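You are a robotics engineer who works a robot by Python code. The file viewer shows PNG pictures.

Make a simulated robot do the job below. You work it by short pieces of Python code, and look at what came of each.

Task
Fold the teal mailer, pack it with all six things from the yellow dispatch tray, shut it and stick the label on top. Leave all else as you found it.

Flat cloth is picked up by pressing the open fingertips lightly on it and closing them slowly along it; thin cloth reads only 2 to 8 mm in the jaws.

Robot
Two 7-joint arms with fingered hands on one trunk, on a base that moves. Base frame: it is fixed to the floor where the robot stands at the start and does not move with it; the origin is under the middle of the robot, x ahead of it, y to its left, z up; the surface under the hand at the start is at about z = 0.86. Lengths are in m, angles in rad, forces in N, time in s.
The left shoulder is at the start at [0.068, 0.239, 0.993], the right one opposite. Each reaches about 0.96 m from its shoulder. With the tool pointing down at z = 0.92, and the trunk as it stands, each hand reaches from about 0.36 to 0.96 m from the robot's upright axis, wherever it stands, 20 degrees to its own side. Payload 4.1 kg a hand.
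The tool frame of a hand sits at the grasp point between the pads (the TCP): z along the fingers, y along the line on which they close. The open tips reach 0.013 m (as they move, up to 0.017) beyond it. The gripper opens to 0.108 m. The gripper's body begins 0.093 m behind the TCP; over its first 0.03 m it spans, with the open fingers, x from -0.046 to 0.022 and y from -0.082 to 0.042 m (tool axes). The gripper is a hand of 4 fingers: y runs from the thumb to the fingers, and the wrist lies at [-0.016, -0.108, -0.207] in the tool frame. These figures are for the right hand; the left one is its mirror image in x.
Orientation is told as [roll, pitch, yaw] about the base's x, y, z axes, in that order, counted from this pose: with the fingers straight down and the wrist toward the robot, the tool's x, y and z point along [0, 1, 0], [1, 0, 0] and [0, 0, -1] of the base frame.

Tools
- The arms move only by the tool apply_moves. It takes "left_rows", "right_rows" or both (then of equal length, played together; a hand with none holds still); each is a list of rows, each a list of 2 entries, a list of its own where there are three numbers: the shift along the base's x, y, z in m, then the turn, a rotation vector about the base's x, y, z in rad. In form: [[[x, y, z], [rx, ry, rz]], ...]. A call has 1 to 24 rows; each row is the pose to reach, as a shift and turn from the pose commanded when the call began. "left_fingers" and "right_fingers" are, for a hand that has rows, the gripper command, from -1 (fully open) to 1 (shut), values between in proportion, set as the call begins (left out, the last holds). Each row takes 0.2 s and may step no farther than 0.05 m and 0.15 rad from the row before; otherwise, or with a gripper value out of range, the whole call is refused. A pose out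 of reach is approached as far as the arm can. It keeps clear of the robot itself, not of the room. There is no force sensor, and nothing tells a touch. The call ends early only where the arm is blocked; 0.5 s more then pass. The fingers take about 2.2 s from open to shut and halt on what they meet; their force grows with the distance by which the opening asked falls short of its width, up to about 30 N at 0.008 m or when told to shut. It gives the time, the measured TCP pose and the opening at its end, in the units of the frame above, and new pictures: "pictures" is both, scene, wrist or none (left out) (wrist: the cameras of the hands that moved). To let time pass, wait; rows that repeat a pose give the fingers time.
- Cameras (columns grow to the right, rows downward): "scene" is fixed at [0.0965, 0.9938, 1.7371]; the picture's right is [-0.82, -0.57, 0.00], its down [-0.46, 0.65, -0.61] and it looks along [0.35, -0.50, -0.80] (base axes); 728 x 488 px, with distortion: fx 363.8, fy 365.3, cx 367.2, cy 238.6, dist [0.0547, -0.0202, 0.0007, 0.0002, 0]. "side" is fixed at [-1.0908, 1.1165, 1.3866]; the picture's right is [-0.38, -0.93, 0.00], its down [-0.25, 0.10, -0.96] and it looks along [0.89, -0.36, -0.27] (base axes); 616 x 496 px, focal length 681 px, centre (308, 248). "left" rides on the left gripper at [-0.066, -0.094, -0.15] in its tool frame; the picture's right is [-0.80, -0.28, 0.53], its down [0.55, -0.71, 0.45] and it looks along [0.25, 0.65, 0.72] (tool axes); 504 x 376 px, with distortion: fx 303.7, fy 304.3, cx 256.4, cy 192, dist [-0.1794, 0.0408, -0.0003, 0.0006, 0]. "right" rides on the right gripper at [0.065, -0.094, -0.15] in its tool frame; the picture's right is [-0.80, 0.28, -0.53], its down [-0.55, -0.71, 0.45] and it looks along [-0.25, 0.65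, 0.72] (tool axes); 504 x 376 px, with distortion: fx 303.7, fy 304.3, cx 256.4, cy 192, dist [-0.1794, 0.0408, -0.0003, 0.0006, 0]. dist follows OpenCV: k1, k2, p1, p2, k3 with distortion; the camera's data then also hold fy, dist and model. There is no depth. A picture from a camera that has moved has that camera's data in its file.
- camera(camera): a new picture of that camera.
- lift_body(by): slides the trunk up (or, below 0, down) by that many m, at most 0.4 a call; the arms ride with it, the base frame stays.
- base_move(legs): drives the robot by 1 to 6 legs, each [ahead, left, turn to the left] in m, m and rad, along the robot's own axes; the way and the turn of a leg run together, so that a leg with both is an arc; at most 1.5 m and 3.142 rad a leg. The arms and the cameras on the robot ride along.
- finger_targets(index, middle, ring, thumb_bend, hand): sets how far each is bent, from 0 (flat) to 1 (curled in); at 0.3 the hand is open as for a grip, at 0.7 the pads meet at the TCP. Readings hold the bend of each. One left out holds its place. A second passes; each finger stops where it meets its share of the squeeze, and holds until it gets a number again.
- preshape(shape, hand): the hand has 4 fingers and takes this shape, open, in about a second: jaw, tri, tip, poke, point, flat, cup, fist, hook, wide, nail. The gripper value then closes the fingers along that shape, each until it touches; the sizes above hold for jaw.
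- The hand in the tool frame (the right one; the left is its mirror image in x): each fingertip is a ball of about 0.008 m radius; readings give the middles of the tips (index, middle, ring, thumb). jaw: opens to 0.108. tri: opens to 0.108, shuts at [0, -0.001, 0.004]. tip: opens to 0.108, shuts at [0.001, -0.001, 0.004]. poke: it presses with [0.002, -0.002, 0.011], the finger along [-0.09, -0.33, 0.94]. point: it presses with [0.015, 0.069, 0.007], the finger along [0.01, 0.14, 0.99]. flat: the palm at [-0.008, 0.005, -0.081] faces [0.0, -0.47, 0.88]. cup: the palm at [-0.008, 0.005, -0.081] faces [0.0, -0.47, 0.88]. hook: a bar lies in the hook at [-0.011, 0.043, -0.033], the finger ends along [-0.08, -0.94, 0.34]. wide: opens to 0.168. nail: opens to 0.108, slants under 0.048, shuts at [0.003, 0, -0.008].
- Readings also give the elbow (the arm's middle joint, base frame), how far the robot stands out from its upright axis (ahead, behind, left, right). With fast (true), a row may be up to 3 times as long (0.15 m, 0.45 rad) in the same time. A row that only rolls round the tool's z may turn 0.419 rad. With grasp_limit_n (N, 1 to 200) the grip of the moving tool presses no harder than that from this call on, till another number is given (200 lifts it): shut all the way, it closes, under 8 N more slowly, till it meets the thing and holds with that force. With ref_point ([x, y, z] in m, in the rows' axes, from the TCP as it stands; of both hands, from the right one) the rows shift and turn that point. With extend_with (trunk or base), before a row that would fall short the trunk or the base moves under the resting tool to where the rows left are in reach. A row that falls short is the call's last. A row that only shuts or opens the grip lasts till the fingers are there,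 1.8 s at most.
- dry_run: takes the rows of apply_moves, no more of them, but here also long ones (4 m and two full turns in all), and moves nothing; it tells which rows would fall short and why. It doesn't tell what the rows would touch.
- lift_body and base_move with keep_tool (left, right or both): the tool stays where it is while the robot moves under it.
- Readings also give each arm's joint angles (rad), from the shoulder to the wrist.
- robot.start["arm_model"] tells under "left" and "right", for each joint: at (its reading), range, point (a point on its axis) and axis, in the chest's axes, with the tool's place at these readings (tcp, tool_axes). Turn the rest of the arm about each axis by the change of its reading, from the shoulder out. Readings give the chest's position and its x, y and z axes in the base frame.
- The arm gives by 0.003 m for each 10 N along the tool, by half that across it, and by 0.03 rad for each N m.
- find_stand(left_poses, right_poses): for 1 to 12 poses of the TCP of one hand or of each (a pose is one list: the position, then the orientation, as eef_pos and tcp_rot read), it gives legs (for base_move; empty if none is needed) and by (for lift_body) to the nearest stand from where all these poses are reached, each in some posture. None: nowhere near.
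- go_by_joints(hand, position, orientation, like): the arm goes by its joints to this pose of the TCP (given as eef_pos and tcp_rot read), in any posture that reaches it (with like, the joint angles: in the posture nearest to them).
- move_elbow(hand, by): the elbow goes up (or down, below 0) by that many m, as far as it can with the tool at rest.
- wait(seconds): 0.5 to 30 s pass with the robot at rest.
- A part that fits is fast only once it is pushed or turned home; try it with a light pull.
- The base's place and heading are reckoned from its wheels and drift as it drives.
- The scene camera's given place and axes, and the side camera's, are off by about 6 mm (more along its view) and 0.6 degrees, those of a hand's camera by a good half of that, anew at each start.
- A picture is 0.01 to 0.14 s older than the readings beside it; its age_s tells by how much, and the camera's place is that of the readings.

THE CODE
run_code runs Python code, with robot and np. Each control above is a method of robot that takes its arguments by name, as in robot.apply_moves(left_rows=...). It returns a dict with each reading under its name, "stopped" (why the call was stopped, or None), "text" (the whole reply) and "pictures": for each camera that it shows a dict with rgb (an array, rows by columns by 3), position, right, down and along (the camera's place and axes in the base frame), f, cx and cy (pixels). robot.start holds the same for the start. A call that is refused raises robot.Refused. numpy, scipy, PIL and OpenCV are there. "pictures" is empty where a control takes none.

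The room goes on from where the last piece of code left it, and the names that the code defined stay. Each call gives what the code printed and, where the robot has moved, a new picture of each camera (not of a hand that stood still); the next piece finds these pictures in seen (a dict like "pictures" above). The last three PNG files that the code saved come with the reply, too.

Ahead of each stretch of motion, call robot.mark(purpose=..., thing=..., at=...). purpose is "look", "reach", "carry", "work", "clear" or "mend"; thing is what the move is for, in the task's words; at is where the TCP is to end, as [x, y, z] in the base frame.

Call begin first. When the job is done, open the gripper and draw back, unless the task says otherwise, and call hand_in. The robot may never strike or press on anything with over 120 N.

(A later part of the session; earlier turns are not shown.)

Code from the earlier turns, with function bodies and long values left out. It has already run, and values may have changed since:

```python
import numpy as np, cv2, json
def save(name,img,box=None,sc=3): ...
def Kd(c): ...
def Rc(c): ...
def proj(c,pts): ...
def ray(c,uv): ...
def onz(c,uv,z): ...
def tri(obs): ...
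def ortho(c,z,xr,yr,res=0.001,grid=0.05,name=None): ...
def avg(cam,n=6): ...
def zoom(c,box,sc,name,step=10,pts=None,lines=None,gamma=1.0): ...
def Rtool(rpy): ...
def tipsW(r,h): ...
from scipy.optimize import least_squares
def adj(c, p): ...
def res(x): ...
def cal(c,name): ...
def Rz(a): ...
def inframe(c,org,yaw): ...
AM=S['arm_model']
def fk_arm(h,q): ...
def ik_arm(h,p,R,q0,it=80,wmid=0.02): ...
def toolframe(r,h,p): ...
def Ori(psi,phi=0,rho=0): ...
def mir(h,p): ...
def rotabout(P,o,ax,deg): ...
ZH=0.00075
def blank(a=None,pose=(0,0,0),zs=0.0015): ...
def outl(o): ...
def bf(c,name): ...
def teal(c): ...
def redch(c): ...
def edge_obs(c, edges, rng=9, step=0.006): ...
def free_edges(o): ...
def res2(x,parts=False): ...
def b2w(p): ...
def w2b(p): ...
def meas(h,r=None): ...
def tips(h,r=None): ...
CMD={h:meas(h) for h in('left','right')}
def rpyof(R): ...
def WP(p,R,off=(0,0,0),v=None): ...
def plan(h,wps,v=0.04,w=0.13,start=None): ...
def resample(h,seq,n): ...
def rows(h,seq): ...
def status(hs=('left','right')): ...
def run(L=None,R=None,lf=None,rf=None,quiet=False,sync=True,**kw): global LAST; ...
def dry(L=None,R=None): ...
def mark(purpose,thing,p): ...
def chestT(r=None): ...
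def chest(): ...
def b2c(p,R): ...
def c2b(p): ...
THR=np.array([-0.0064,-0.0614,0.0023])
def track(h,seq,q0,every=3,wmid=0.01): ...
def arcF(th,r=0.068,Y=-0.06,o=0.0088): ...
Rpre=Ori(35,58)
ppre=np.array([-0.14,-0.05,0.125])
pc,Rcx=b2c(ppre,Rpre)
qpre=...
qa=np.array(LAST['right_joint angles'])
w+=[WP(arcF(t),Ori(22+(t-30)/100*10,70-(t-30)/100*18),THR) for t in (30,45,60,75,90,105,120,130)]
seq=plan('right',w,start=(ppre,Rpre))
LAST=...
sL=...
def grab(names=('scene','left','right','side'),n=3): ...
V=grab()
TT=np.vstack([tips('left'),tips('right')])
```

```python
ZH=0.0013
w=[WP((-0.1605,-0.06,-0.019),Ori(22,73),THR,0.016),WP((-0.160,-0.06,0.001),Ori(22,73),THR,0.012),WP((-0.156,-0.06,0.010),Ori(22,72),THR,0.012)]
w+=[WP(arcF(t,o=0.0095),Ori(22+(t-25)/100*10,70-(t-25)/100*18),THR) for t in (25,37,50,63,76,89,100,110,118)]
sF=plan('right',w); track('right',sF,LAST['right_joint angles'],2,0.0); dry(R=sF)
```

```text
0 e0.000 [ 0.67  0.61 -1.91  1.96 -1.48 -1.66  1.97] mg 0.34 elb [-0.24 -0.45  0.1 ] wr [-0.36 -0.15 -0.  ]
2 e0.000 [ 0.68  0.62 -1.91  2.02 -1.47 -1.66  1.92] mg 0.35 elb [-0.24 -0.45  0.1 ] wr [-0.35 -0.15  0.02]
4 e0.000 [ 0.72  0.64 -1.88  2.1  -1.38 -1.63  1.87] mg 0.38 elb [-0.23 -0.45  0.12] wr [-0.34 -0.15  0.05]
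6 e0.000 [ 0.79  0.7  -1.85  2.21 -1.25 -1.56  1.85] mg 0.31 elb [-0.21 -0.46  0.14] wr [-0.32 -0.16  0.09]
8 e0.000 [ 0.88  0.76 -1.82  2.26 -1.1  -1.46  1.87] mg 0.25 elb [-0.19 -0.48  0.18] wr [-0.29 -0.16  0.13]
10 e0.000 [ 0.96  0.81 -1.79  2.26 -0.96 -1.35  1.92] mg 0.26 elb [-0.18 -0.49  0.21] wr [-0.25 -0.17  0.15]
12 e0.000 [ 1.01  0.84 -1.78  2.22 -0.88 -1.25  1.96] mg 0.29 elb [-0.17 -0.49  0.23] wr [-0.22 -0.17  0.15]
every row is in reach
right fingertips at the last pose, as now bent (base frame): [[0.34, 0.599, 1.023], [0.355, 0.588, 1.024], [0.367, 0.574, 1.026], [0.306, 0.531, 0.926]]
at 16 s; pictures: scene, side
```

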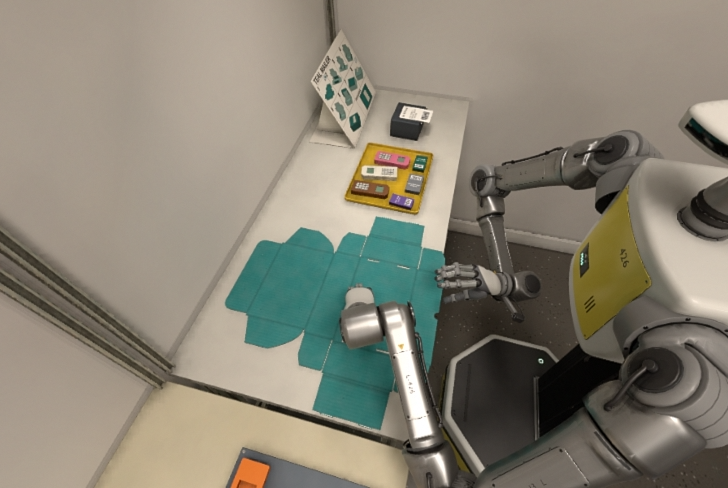

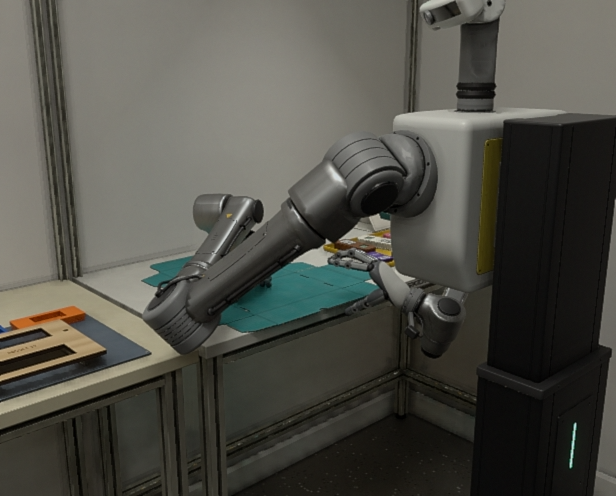

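```python
mark('work','teal mailer front wall',sF[-1][0])
run(R=sF)
```

```text
t 19.0
right tcp [-0.0334 -0.0378  0.1167] err mm [ 0.8 -1.4  0.3] deg [-0.   0.3 -0.2] open 0.1071 bend [0.3, 0.3, 0.3, 0.29] 
   q [0.993, 0.85, -1.763, 2.238, -0.876, -1.248, 1.944] elbow [-0.176 -0.493  0.231] 
   tips [[-0.0036, -0.009, 0.1629], [0.0058, -0.026, 0.164], [0.0131, -0.0428, 0.1661], [-0.0589, -0.0608, 0.0678]] 
   tool tips [[0.0094, 0.0612, 0.0045], [-0.01, 0.0617, 0.0032], [-0.0281, 0.0619, 0.0], [-0.0067, -0.0593, 0.0025]]
at 19 s; pictures: scene, right, side
```

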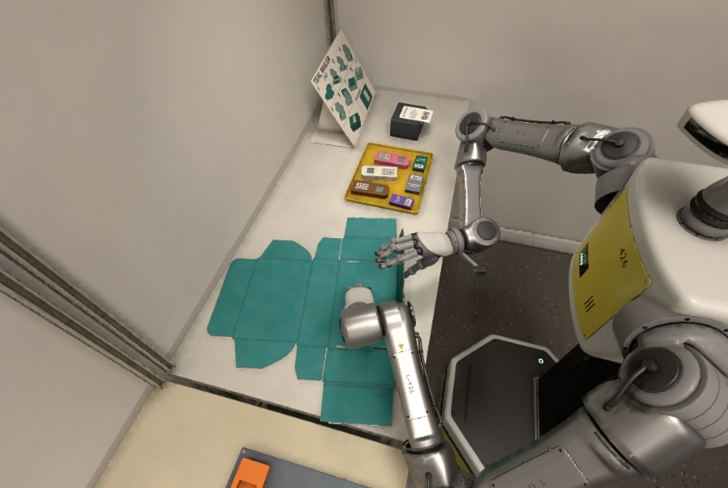

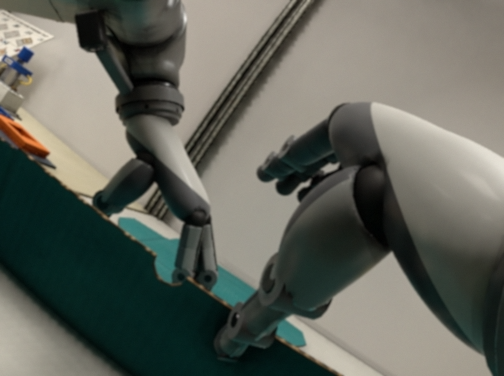

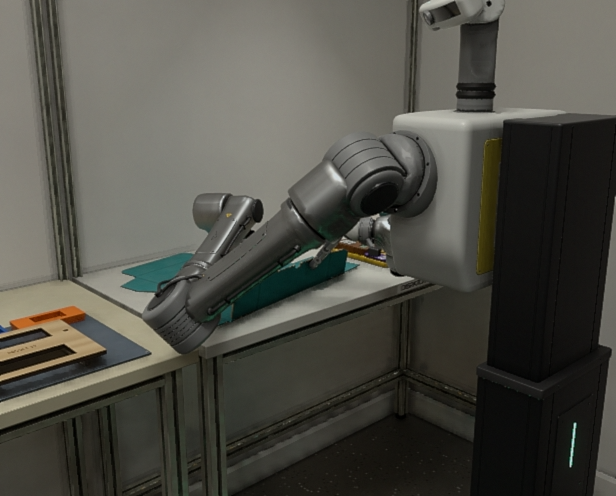

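```python
def fitpose(views,A,pose,rngs=(9,3),keys=None,extra=None):
    pose=np.array(pose,float)
    for rng in rngs:
        o0=blank(A,(0,0,0),0.0025); E0=free_edges(o0); E0=[e for e in E0 if max(e[0][2],e[1][2])<0.004]
        Rp=Rz(np.radians(pose[2])); t=np.r_[pose[:2],0]
        obs=[(c,edge_obs(c,[(Rp@a+t,Rp@b+t,Rp@n) for a,b,n in E0],rng=rng)) for c in views]
        obs=[(c,np.array([(q[0]-t)@Rp for q in o]),np.array([q[1] for q in o]),np.array([q[2] for q in o])) for c,o in obs if o]
        def f(x):
            return np.concatenate([((proj(c,Pm@Rz(np.radians(x[2])).T+[x[0],x[1],-0.001])-uv)*nn).sum(1)+0.15 for c,Pm,uv,nn in obs])
        s=least_squares(f,pose,loss='soft_l1',f_scale=0.5,x_scale=[0.01,0.01,1]); pose=s.x
    print('fit',pose.round(4),'n',len(s.fun),'rms',s.fun.std().round(2)); return pose
V=grab(); status()
a=onz(V['scene'],(321,419),0.002)[:2]; b=onz(V['scene'],(348,218),0.002)[:2]
ang=np.degrees(np.arctan2(*(a-b)[::-1]))-90; c0=(a+b)/2-Rz(np.radians(ang))[:2,0]*0.078
A=dict(F=95); POSE=fitpose([V['scene']],A,(c0[0],c0[1],ang),(4,2))
TT=np.vstack([tips('left'),tips('right')])
zoom(V['scene'],(195,200,455,440),5,'a.png',10,lines=outl(blank(A,POSE)),pts=TT)
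zoom(V['left'],(0,0,504,376),2.5,'b.png',20,lines=outl(blank(A,POSE)),pts=TT)
zoom(V['right'],(0,0,504,376),2.5,'c.png',20,lines=outl(blank(A,POSE)),pts=TT,gamma=0.7)
```

```text
left tcp [0.0201 0.0593 0.0172] err mm [ 0.1 -0.7  4.7] deg [-0.2 -0.3  0.2] open 0.1082 bend [0.3, 0.3, 0.3, 0.29] 
   q [0.597, 0.653, -0.632, 2.056, 1.066, -1.312, -0.147] elbow [-0.239  0.4    0.117] 
   tips [[0.0331, -0.0014, 0.0147], [0.0498, 0.0033, 0.0149], [0.0679, 0.011, 0.0186], [0.0064, 0.1179, 0.014]] 
   tool tips [[-0.0087, 0.0614, 0.0038], [0.0086, 0.0628, 0.0037], [0.0283, 0.0619, 0.0], [0.0074, -0.0598, 0.0019]]
right tcp [-0.0334 -0.0378  0.1167] err mm [ 0.8 -1.4  0.3] deg [-0.   0.3 -0.2] open 0.1071 bend [0.3, 0.3, 0.3, 0.29] 
   q [0.993, 0.85, -1.763, 2.238, -0.876, -1.248, 1.944] elbow [-0.176 -0.493  0.231] 
   tips [[-0.0036, -0.009, 0.1629], [0.0058, -0.026, 0.164], [0.0131, -0.0428, 0.1661], [-0.0589, -0.0608, 0.0678]] 
   tool tips [[0.0094, 0.0612, 0.0045], [-0.01, 0.0617, 0.0032], [-0.0281, 0.0619, 0.0], [-0.0067, -0.0593, 0.0025]]
fit [ 0.0329  0.0074 10.9513] n 160 rms 0.19
at 19 s; pictures: a.png, b.png, c.png
```

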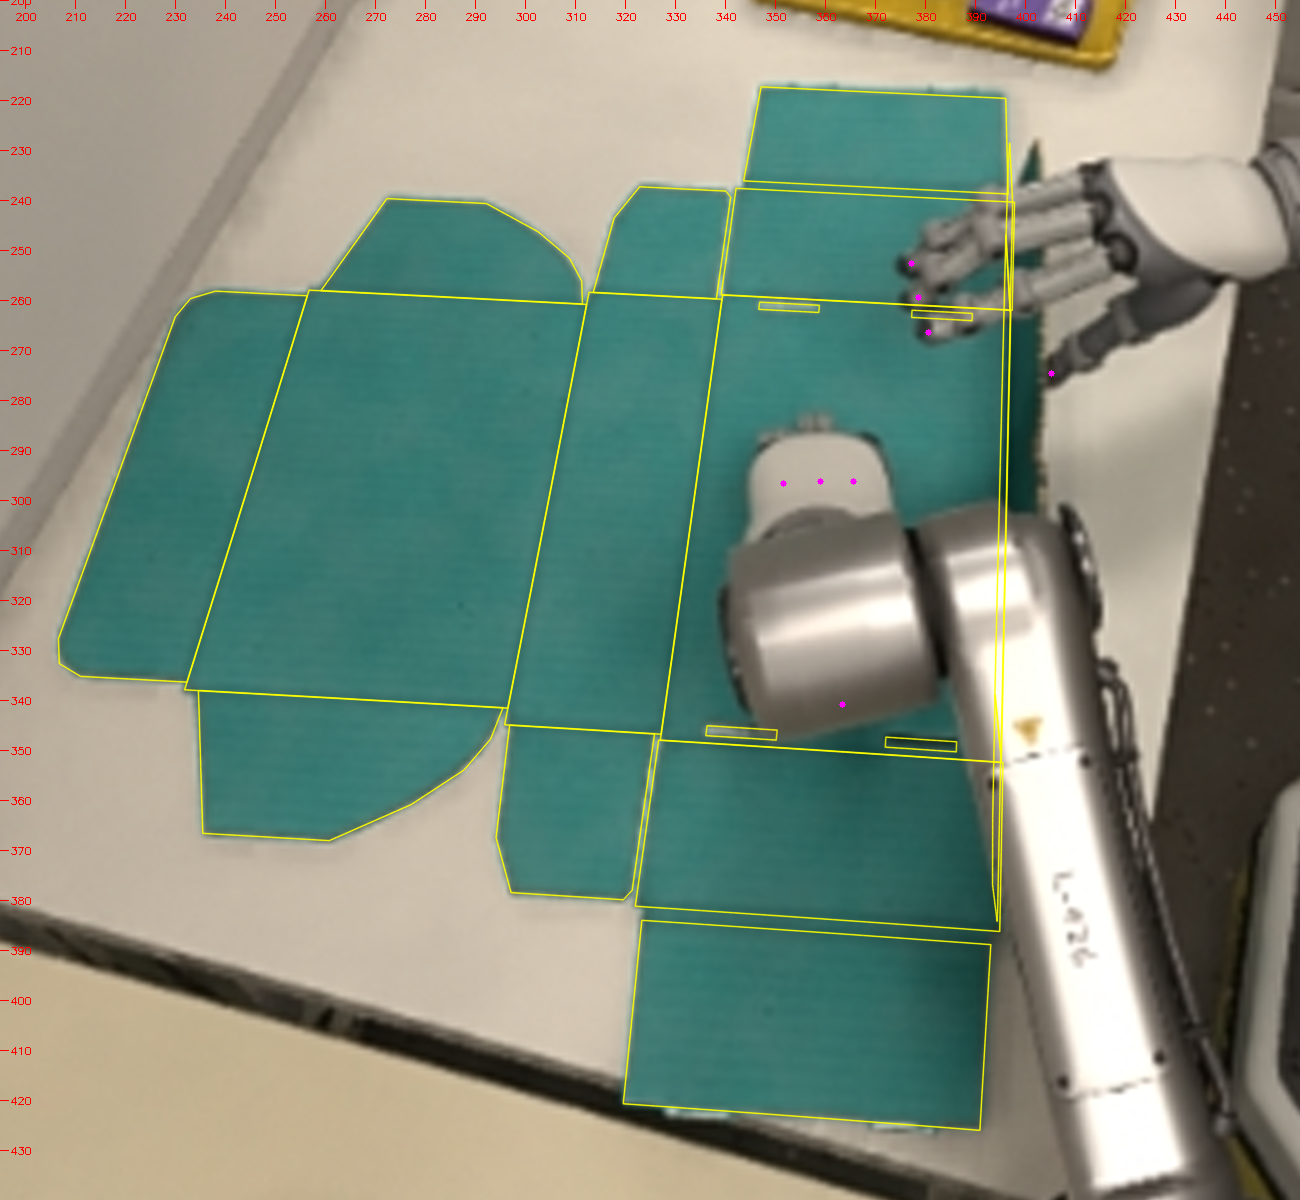

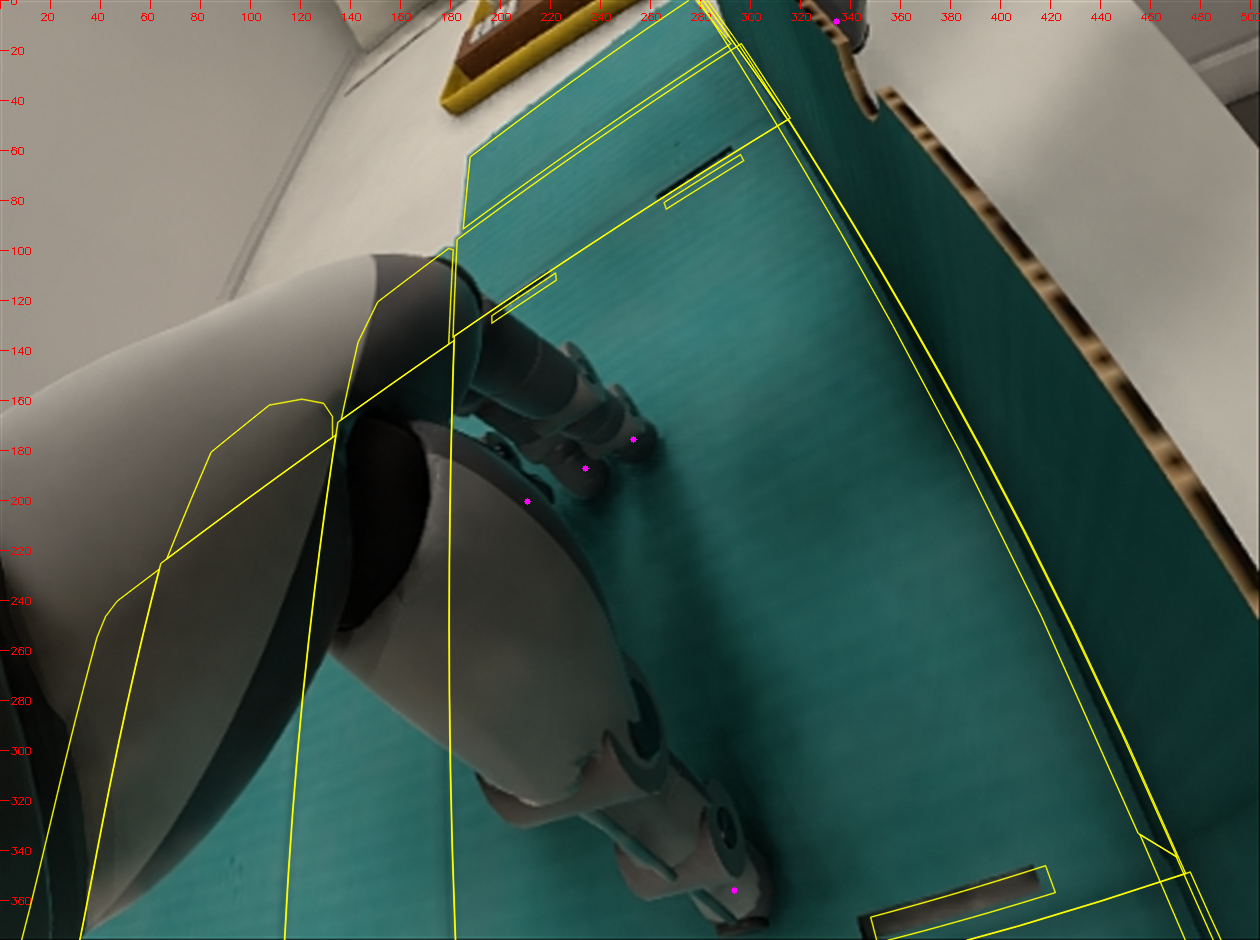

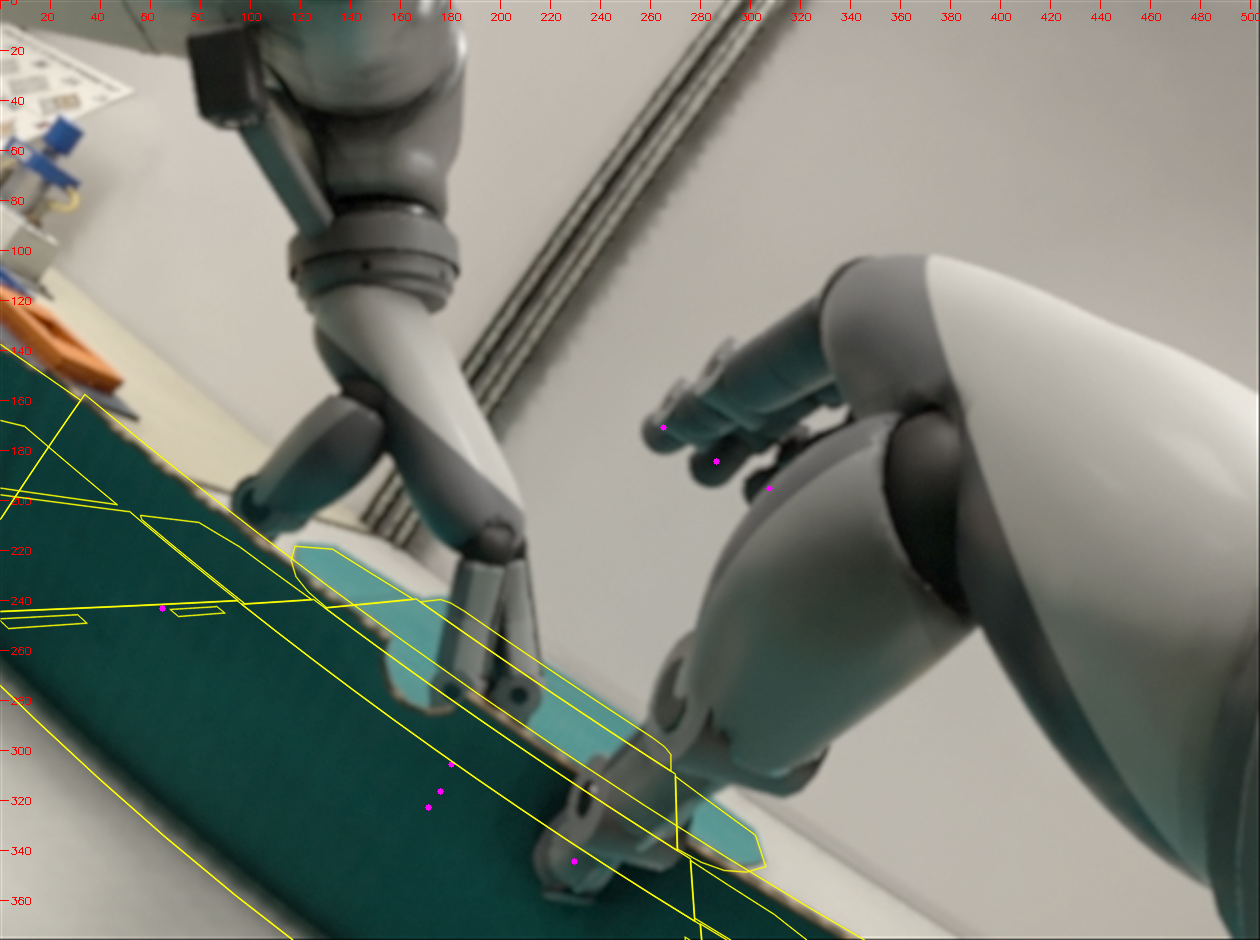

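```python
mark('mend','teal mailer',(-0.003,0.054,0.007))
run(L=plan('left',[WP((0.02,0.06,0.007),Ori(-70,1),v=0.003)]))
V=grab(('scene','left'),2); POSE=fitpose([V['scene']],A,POSE,(2,))
pv=np.array([-0.022,0.175,0]); w=[]
for k in range(1,7):
    a=-10.95*k/6; w.append(WP(pv+Rz(np.radians(a))@(np.array([0.02,0.06,0.007])-pv),Ori(-70+a,1)))
run(L=plan('left',w)); status(['right'])
```

```text
t 19.8
left tcp [0.0209 0.0587 0.013 ] err mm [ 0.9 -1.3  6. ] deg [-0.4 -0.5  0.3] open 0.1041 bend [0.3, 0.3, 0.3, 0.33] 
   q [0.592, 0.651, -0.634, 2.049, 1.065, -1.304, -0.155] elbow [-0.24   0.399  0.117] 
   tips [[0.0341, -0.002, 0.0108], [0.0516, 0.0031, 0.01], [0.0689, 0.0104, 0.0148], [0.0066, 0.1182, 0.0096]] 
   tool tips [[-0.0087, 0.0614, 0.0038], [0.0095, 0.0627, 0.0047], [0.0283, 0.0619, 0.0], [0.0072, -0.0609, 0.0018]]
fit [ 0.0345  0.0068 11.5667] n 168 rms 0.27
t 21.3
left tcp [-0.0015  0.0519  0.0127] err mm [ 1.1 -2.2  5.7] deg [-0.5 -0.9  0.3] open 0.102 bend [0.3, 0.31, 0.3, 0.35] 
   q [0.607, 0.674, -0.648, 2.068, 1.19, -1.312, -0.314] elbow [-0.236  0.407  0.121] 
   tips [[-0.0001, -0.0102, 0.0105], [0.0169, -0.0068, 0.0107], [0.0364, -0.0046, 0.0149], [-0.005, 0.1127, 0.01]] 
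   tool tips [[-0.0087, 0.0614, 0.0038], [0.0086, 0.0608, 0.0039], [0.0283, 0.0619, 0.0], [0.0064, -0.0606, 0.001]]
right tcp [-0.0336 -0.0374  0.1167] err mm [ 0.6 -1.   0.3] deg [ 0.1  0.2 -0.2] open 0.108 bend [0.3, 0.3, 0.3, 0.28] 
   q [0.993, 0.848, -1.761, 2.236, -0.88, -1.248, 1.948] elbow [-0.176 -0.492  0.228] 
   tips [[-0.0038, -0.0087, 0.163], [0.0056, -0.0257, 0.1641], [0.0128, -0.0424, 0.1661], [-0.0601, -0.0609, 0.0668]] 
   tool tips [[0.0094, 0.0612, 0.0045], [-0.01, 0.0617, 0.0032], [-0.0281, 0.0619, 0.0], [-0.0065, -0.0608, 0.0021]]
at 21 s; pictures: scene, left, side
```

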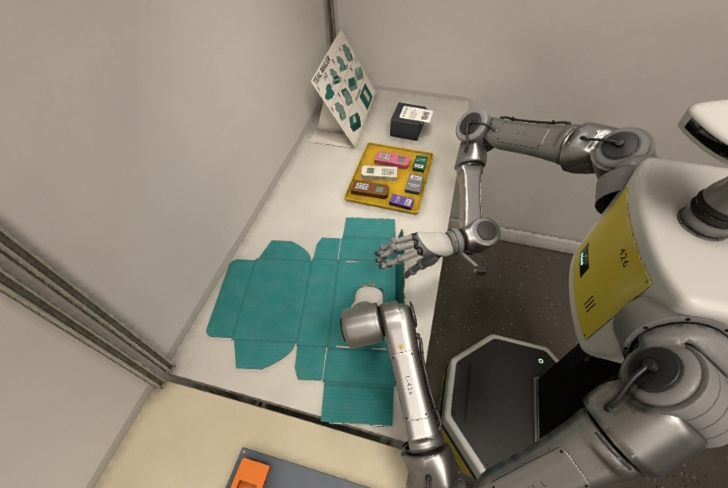

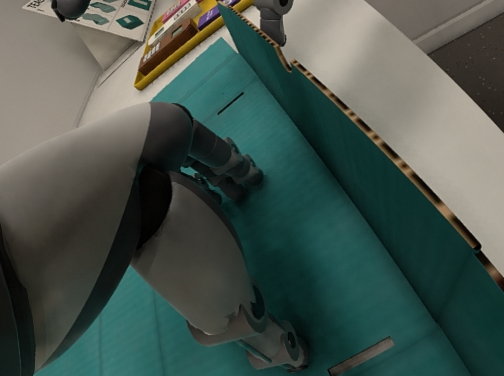

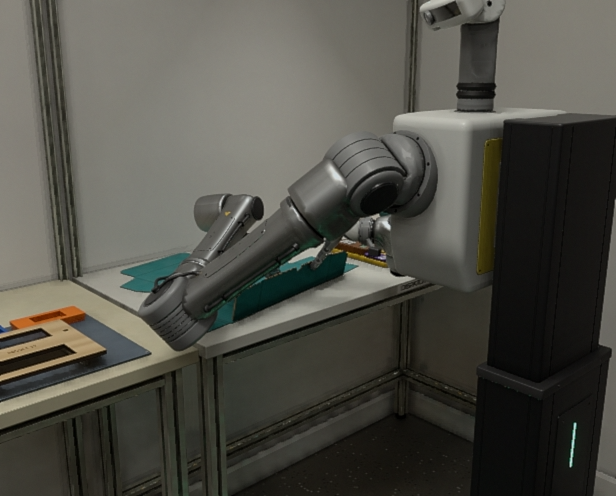

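```python
V=grab(('scene','left'),2); POSE=fitpose([V['scene']],A,POSE,(2,))
def L2B(p,pose=None):
    pose=POSE if pose is None else pose; return Rz(np.radians(pose[2]))@np.array(p,float)+[pose[0],pose[1],0]
def B2L(p,pose=None):
    pose=POSE if pose is None else pose; return (np.array(p,float)-[pose[0],pose[1],0])@Rz(np.radians(pose[2]))
print(B2L(tips('left')),B2L(tips('right')))
zoom(V['left'],(150,0,504,376),3,'a.png',20,lines=outl(blank(dict(F=80),POSE,0.0025)))
w=[WP(L2B(arcF(t,0.067,-0.049,0.0095)),Ori(ps,ph),THR) for t,ps,ph in((90,29,54),(99,27,55),(107,25,56),(114,24,57))]
sq=plan('right',w)
mark('work','teal mailer front wall',sq[-1][0])
run(R=sq)
V2=grab(('scene','left'),2); POSE=fitpose([V2['scene']],A,POSE,(2,))
zoom(V2['left'],(150,0,504,376),3,'b.png',20,lines=outl(blank(dict(F=114),POSE,0.0025)))
print(B2L(tips('left')),B2L(tips('right')))
```

```text
fit [ 0.0345  0.0068 11.5928] n 173 rms 0.19
[[-0.0373 -0.0097  0.0105]
 [-0.02   -0.0097  0.0107]
 [-0.0004 -0.0115  0.0149]
 [-0.0174  0.1117  0.01  ]] [[-0.0407 -0.0074  0.163 ]
 [-0.0349 -0.0259  0.1641]
 [-0.0312 -0.0438  0.1661]
 [-0.1063 -0.0472  0.0668]]
t 22.7
right tcp [ 0.0047 -0.0347  0.1201] err mm [-1.6  1.   1. ] deg [-0.1  0.5  0.2] open 0.1077 bend [0.3, 0.3, 0.3, 0.3] 
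   q [0.981, 0.777, -1.707, 2.136, -0.859, -1.339, 1.937] elbow [-0.169 -0.47   0.212] 
   tips [[0.0351, -0.0108, 0.1686], [0.0423, -0.0289, 0.1698], [0.0474, -0.0464, 0.1717], [-0.0217, -0.0536, 0.0682]] 
   tool tips [[0.0094, 0.0612, 0.0045], [-0.01, 0.0617, 0.0032], [-0.0281, 0.0619, 0.0], [-0.0065, -0.0608, 0.0021]]
fit [ 0.0345  0.0068 11.5997] n 169 rms 0.18
[[-0.0379 -0.0083  0.0116]
 [-0.0206 -0.0084  0.0116]
 [-0.001  -0.0102  0.0158]
 [-0.0174  0.1111  0.0103]] [[-0.003  -0.0174  0.1686]
 [ 0.0005 -0.0365  0.1698]
 [ 0.0019 -0.0547  0.1717]
 [-0.0672 -0.0479  0.0682]]
at 25 s; pictures: scene, right, side, a.png, b.png
```

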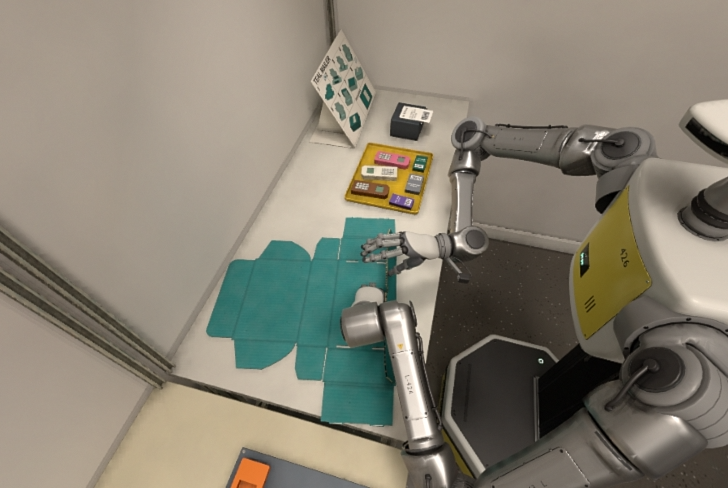

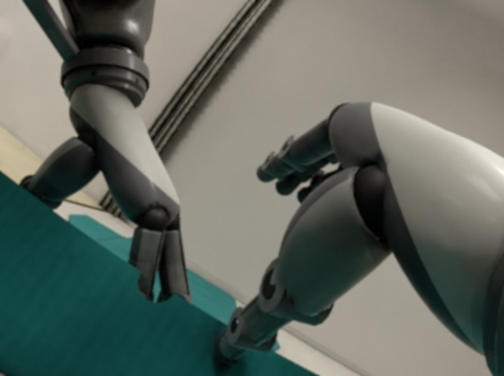

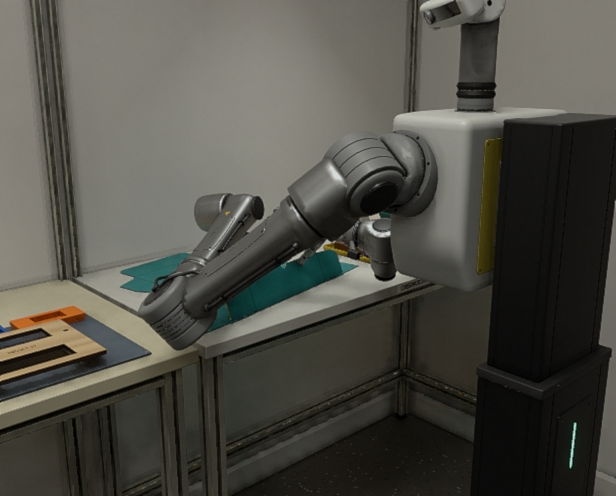

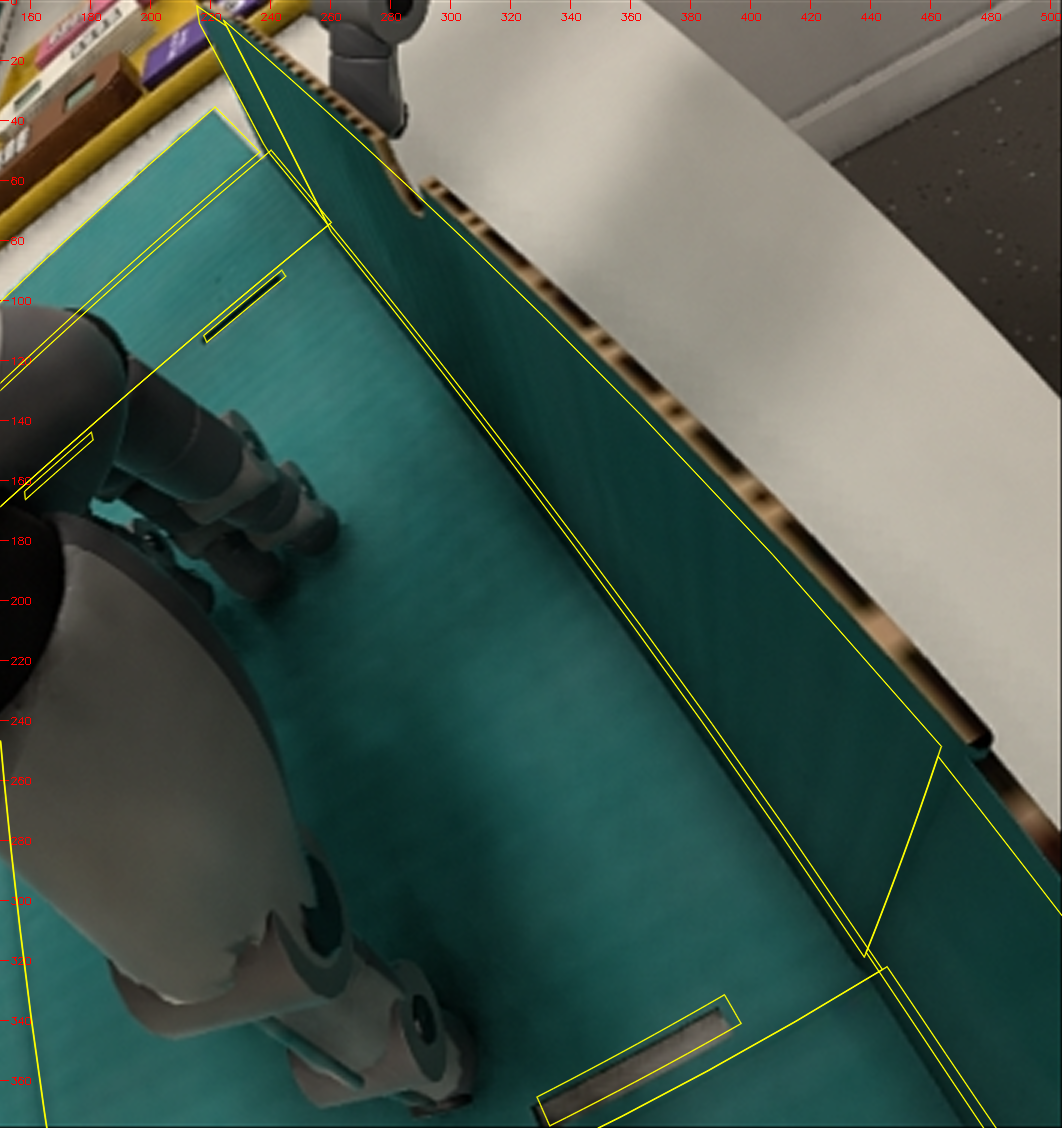

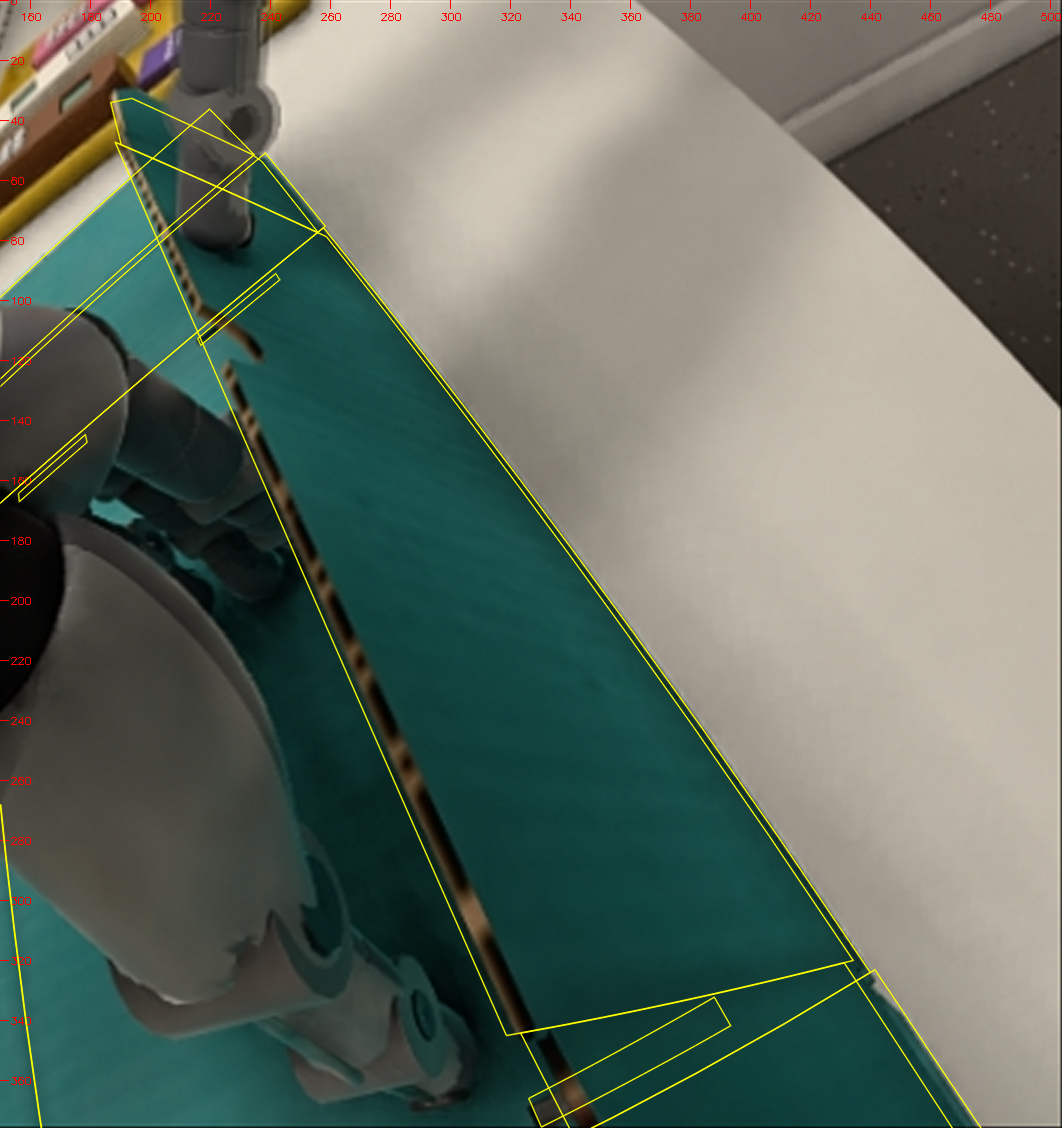

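```python
sq=plan('right',[WP(L2B((-0.10,-0.055,0.078)),Ori(28,55),THR,0.02),WP(L2B((-0.125,-0.09,0.095)),Ori(35,50),THR,0.03)])
mark('clear','teal mailer front wall',sq[-1][0])
run(R=sq)
V=grab(('scene','left'),2); POSE=fitpose([V['scene']],A,POSE,(2,))
zoom(V['left'],(150,0,504,376),3,'a.png',20,lines=[outl(blank(dict(F=a),POSE,0.0015))[1] for a in(70,80,90,100)])
```

```text
t 27.5
right tcp [-0.0444 -0.0801  0.1447] err mm [-1.8 -0.5  1.2] deg [-0.   0.1 -0.2] open 0.108 bend [0.3, 0.3, 0.3, 0.26] 
   q [1.04, 1.056, -1.766, 2.347, -0.864, -1.089, 2.0] elbow [-0.205 -0.544  0.285] 
   tips [[-0.0146, -0.048, 0.1886], [-0.0041, -0.0643, 0.1898], [0.0044, -0.0805, 0.192], [-0.0716, -0.1068, 0.0968]] 
   tool tips [[0.0094, 0.0612, 0.0045], [-0.01, 0.0617, 0.0032], [-0.0281, 0.0619, 0.0], [-0.0065, -0.0608, 0.0021]]
fit [ 0.0345  0.0068 11.601 ] n 165 rms 0.2
at 30 s; pictures: scene, right, side, a.png
```

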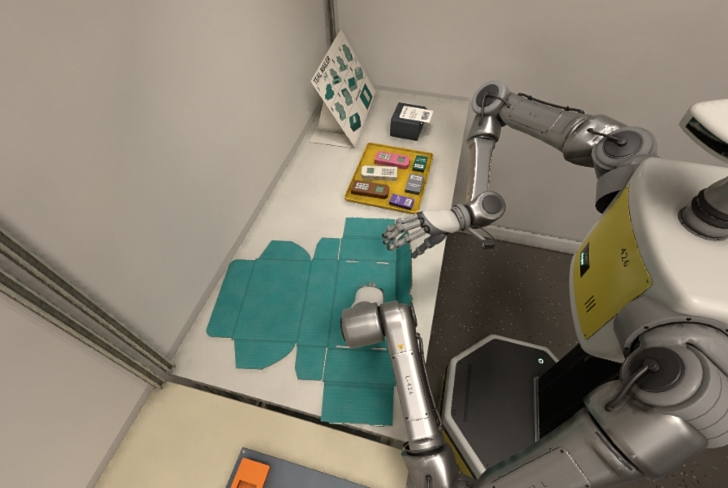

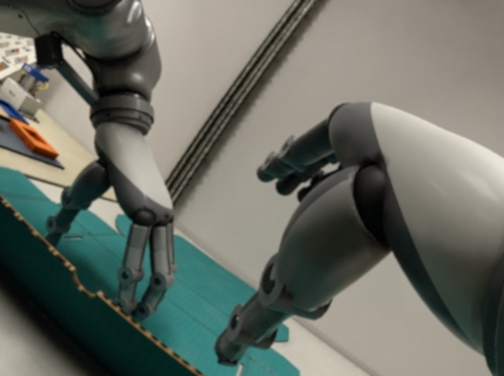

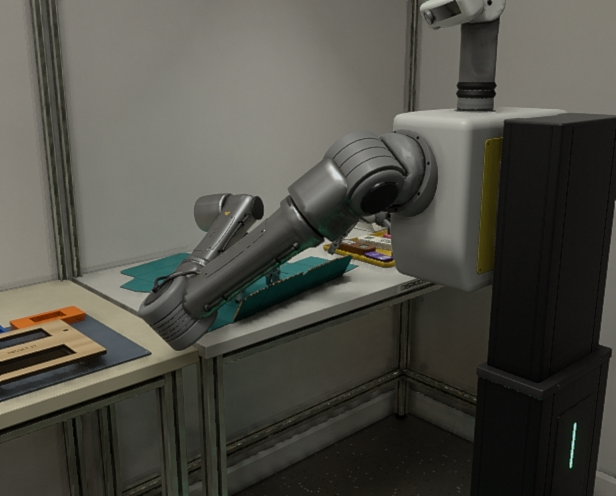

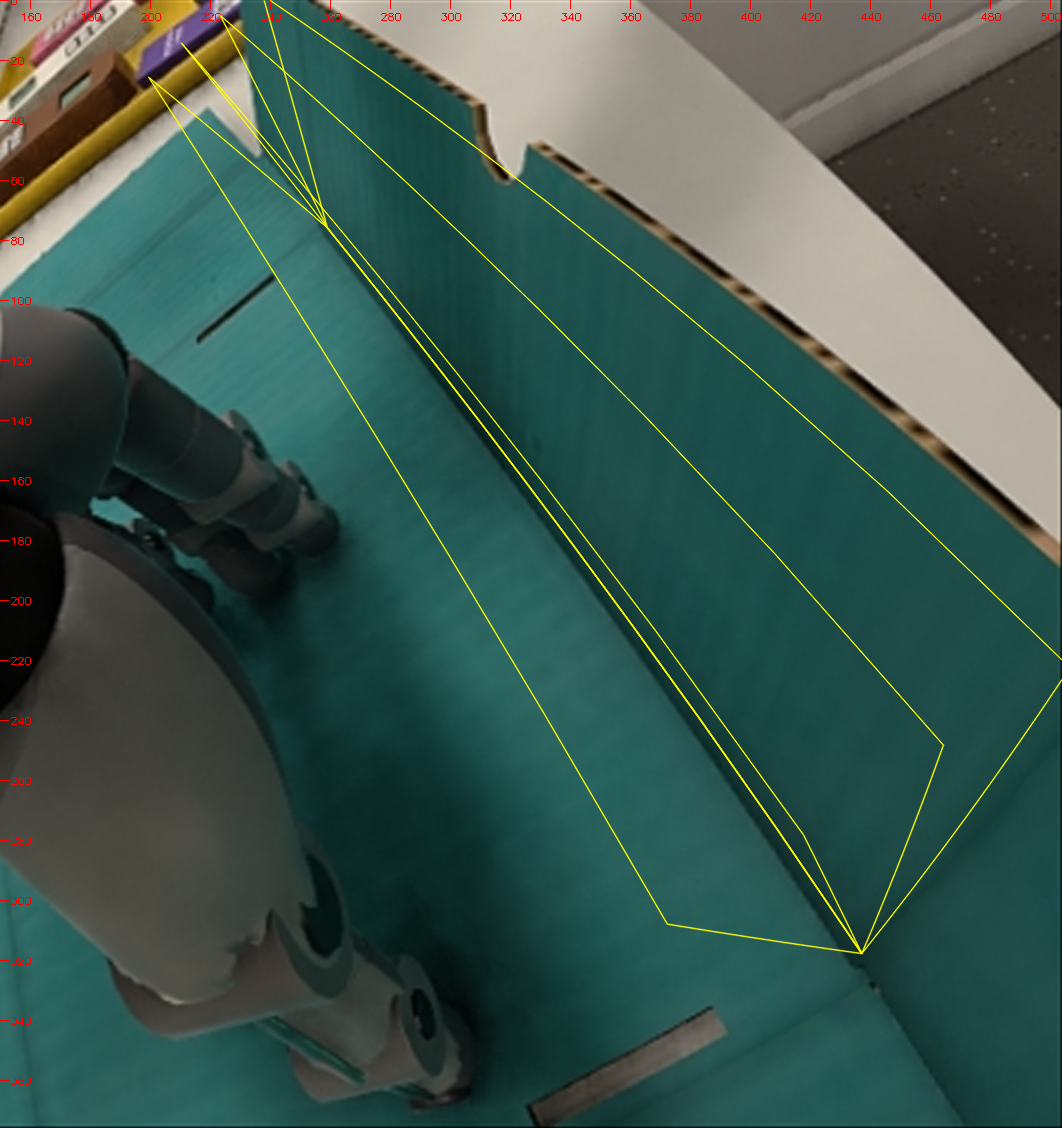

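```python
def OL(psi,phi=0,rho=0,pose=None): return Ori(psi+(POSE if pose is None else pose)[2],phi,rho)
sL=plan('left',[WP(L2B((-0.025,0.052,0.021)),OL(-92,1),v=0.015),WP(L2B((0.022,0.055,0.021)),OL(-90,0),v=0.03),WP(L2B((0.025,0.055,0.008)),OL(-90,0),v=0.007)])
sR=plan('right',[WP(L2B((-0.138,-0.065,0.082)),OL(18,54),THR,0.015),WP(L2B(arcF(60,0.067,-0.05,0.0095)),OL(15,55),THR,0.012)])
mark('reach','teal mailer front wall',sR[-1][0])
run(sL,sR,quiet=True)
w=[WP(L2B(arcF(t,0.066,-0.05,0.0095)),OL(14,ph),THR) for t,ph in((75,55),(90,54),(103,52),(115,50),(126,48),(135,46),(142,45))]
sq=plan('right',w)
mark('work','teal mailer front wall',sq[-1][0])
run(R=sq); status(['left'])
V=grab(('scene','left'),1); POSE=fitpose([V['scene']],A,POSE,(3,2))
zoom(V['left'],(150,0,504,376),3,'a.png',20,lines=[outl(blank(dict(F=a),POSE,0.0015))[1] for a in(130,140,150)])
```

```text
t 35.1
right tcp [ 0.0412 -0.025   0.0951] err mm [-1.   1.   0.6] deg [-0.3  0.3 -0.2] open 0.108 bend [0.3, 0.3, 0.3, 0.0] 
   q [1.079, 0.778, -1.696, 2.094, -0.572, -1.197, 1.913] elbow [-0.15  -0.459  0.243] 
   tips [[0.0794, 0.0036, 0.1348], [0.0872, -0.0141, 0.1361], [0.0931, -0.0314, 0.1386], [0.0047, -0.0516, 0.0509]] 
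   tool tips [[0.0094, 0.0612, 0.0045], [-0.01, 0.0617, 0.0032], [-0.0281, 0.0619, 0.0], [-0.0082, -0.0627, 0.0003]]
left tcp [0.05   0.0638 0.0133] err mm [ 2.1 -1.9  5.3] deg [-1.1 -0.8  0.4] open 0.1033 bend [0.3, 0.29, 0.3, 0.34] 
   q [0.681, 0.654, -0.639, 1.908, 1.227, -1.3, -0.365] elbow [-0.215  0.395  0.134] 
   tips [[0.0543, 0.0019, 0.0108], [0.0739, 0.0045, 0.0108], [0.0906, 0.0091, 0.0149], [0.0439, 0.1234, 0.0103]] 
   tool tips [[-0.0087, 0.0614, 0.0038], [0.011, 0.0629, 0.004], [0.0283, 0.0619, 0.0], [0.0064, -0.0596, 0.0017]]
fit [ 0.0381  0.0063 12.4846] n 164 rms 0.19
at 35 s; pictures: scene, right, left, side, a.png
```

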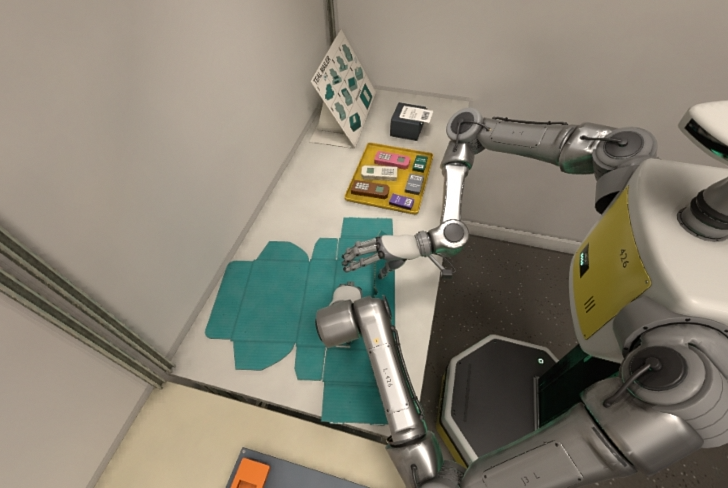

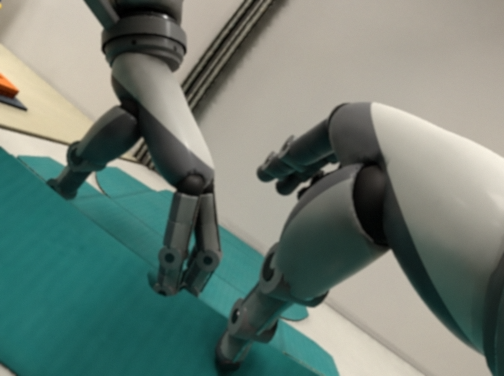

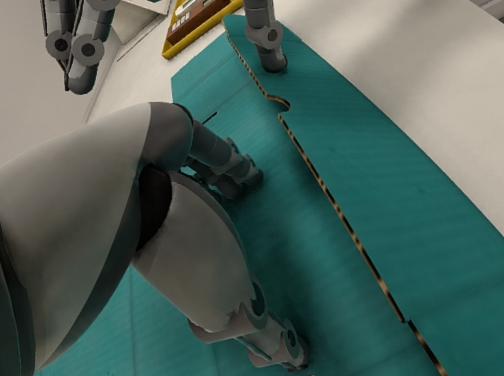

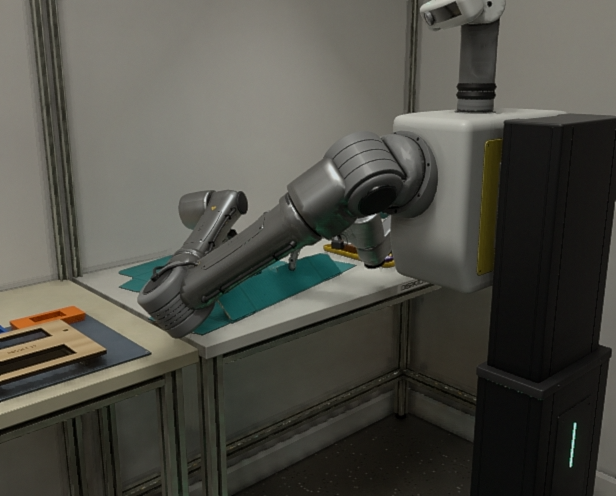

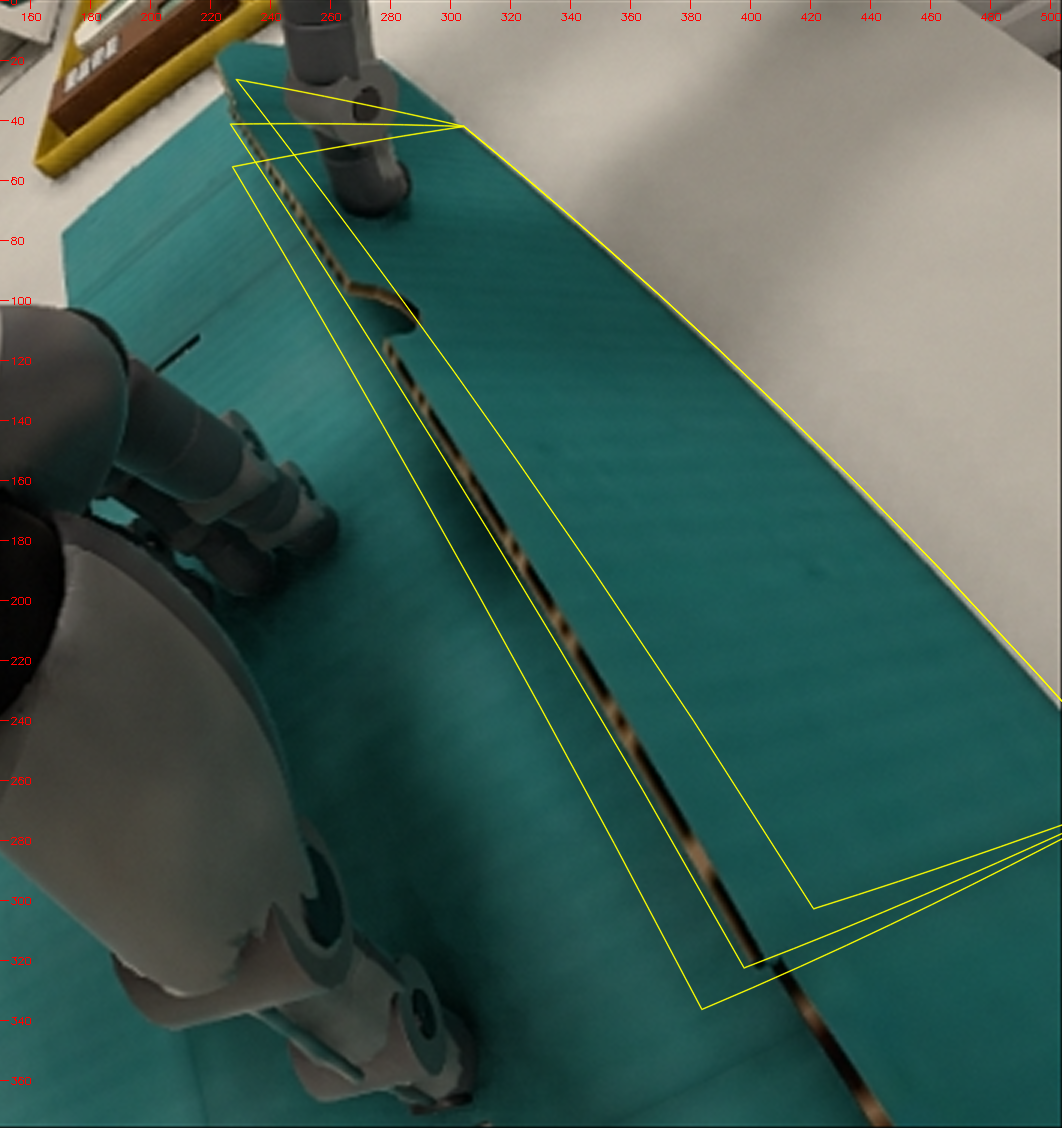

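```python
w=[WP(L2B(arcF(t,rr,-0.05,0.0095)),OL(14,ph),THR) for t,rr,ph in((120,0.068,47),(98,0.070,48),(76,0.074,48))]
sq=plan('right',w)
mark('clear','teal mailer front wall',sq[-1][0])
run(R=sq)
V=grab(('scene','left'),1); POSE=fitpose([V['scene']],A,POSE,(3,2))
zoom(V['left'],(150,0,504,376),3,'a.png',20,lines=[outl(blank(dict(F=a),POSE,0.0015))[1] for a in(70,80,90,100)])
```

```text
t 36.2
right tcp [-0.0285 -0.0416  0.1195] err mm [-1.2  1.7  1.5] deg [-0.  -0.1 -0. ] open 0.108 bend [0.3, 0.3, 0.3, 0.09] 
   q [1.009, 0.822, -1.733, 2.292, -0.709, -1.342, 1.843] elbow [-0.172 -0.483  0.229] 
   tips [[0.0069, -0.0135, 0.162], [0.015, -0.0311, 0.1633], [0.021, -0.0483, 0.1656], [-0.0628, -0.0678, 0.071]] 
   tool tips [[0.0094, 0.0612, 0.0045], [-0.01, 0.0617, 0.0032], [-0.0281, 0.0619, 0.0], [-0.0081, -0.0644, 0.0009]]
fit [ 0.0381  0.0062 12.4879] n 163 rms 0.2
at 36 s; pictures: scene, right, side, a.png
```

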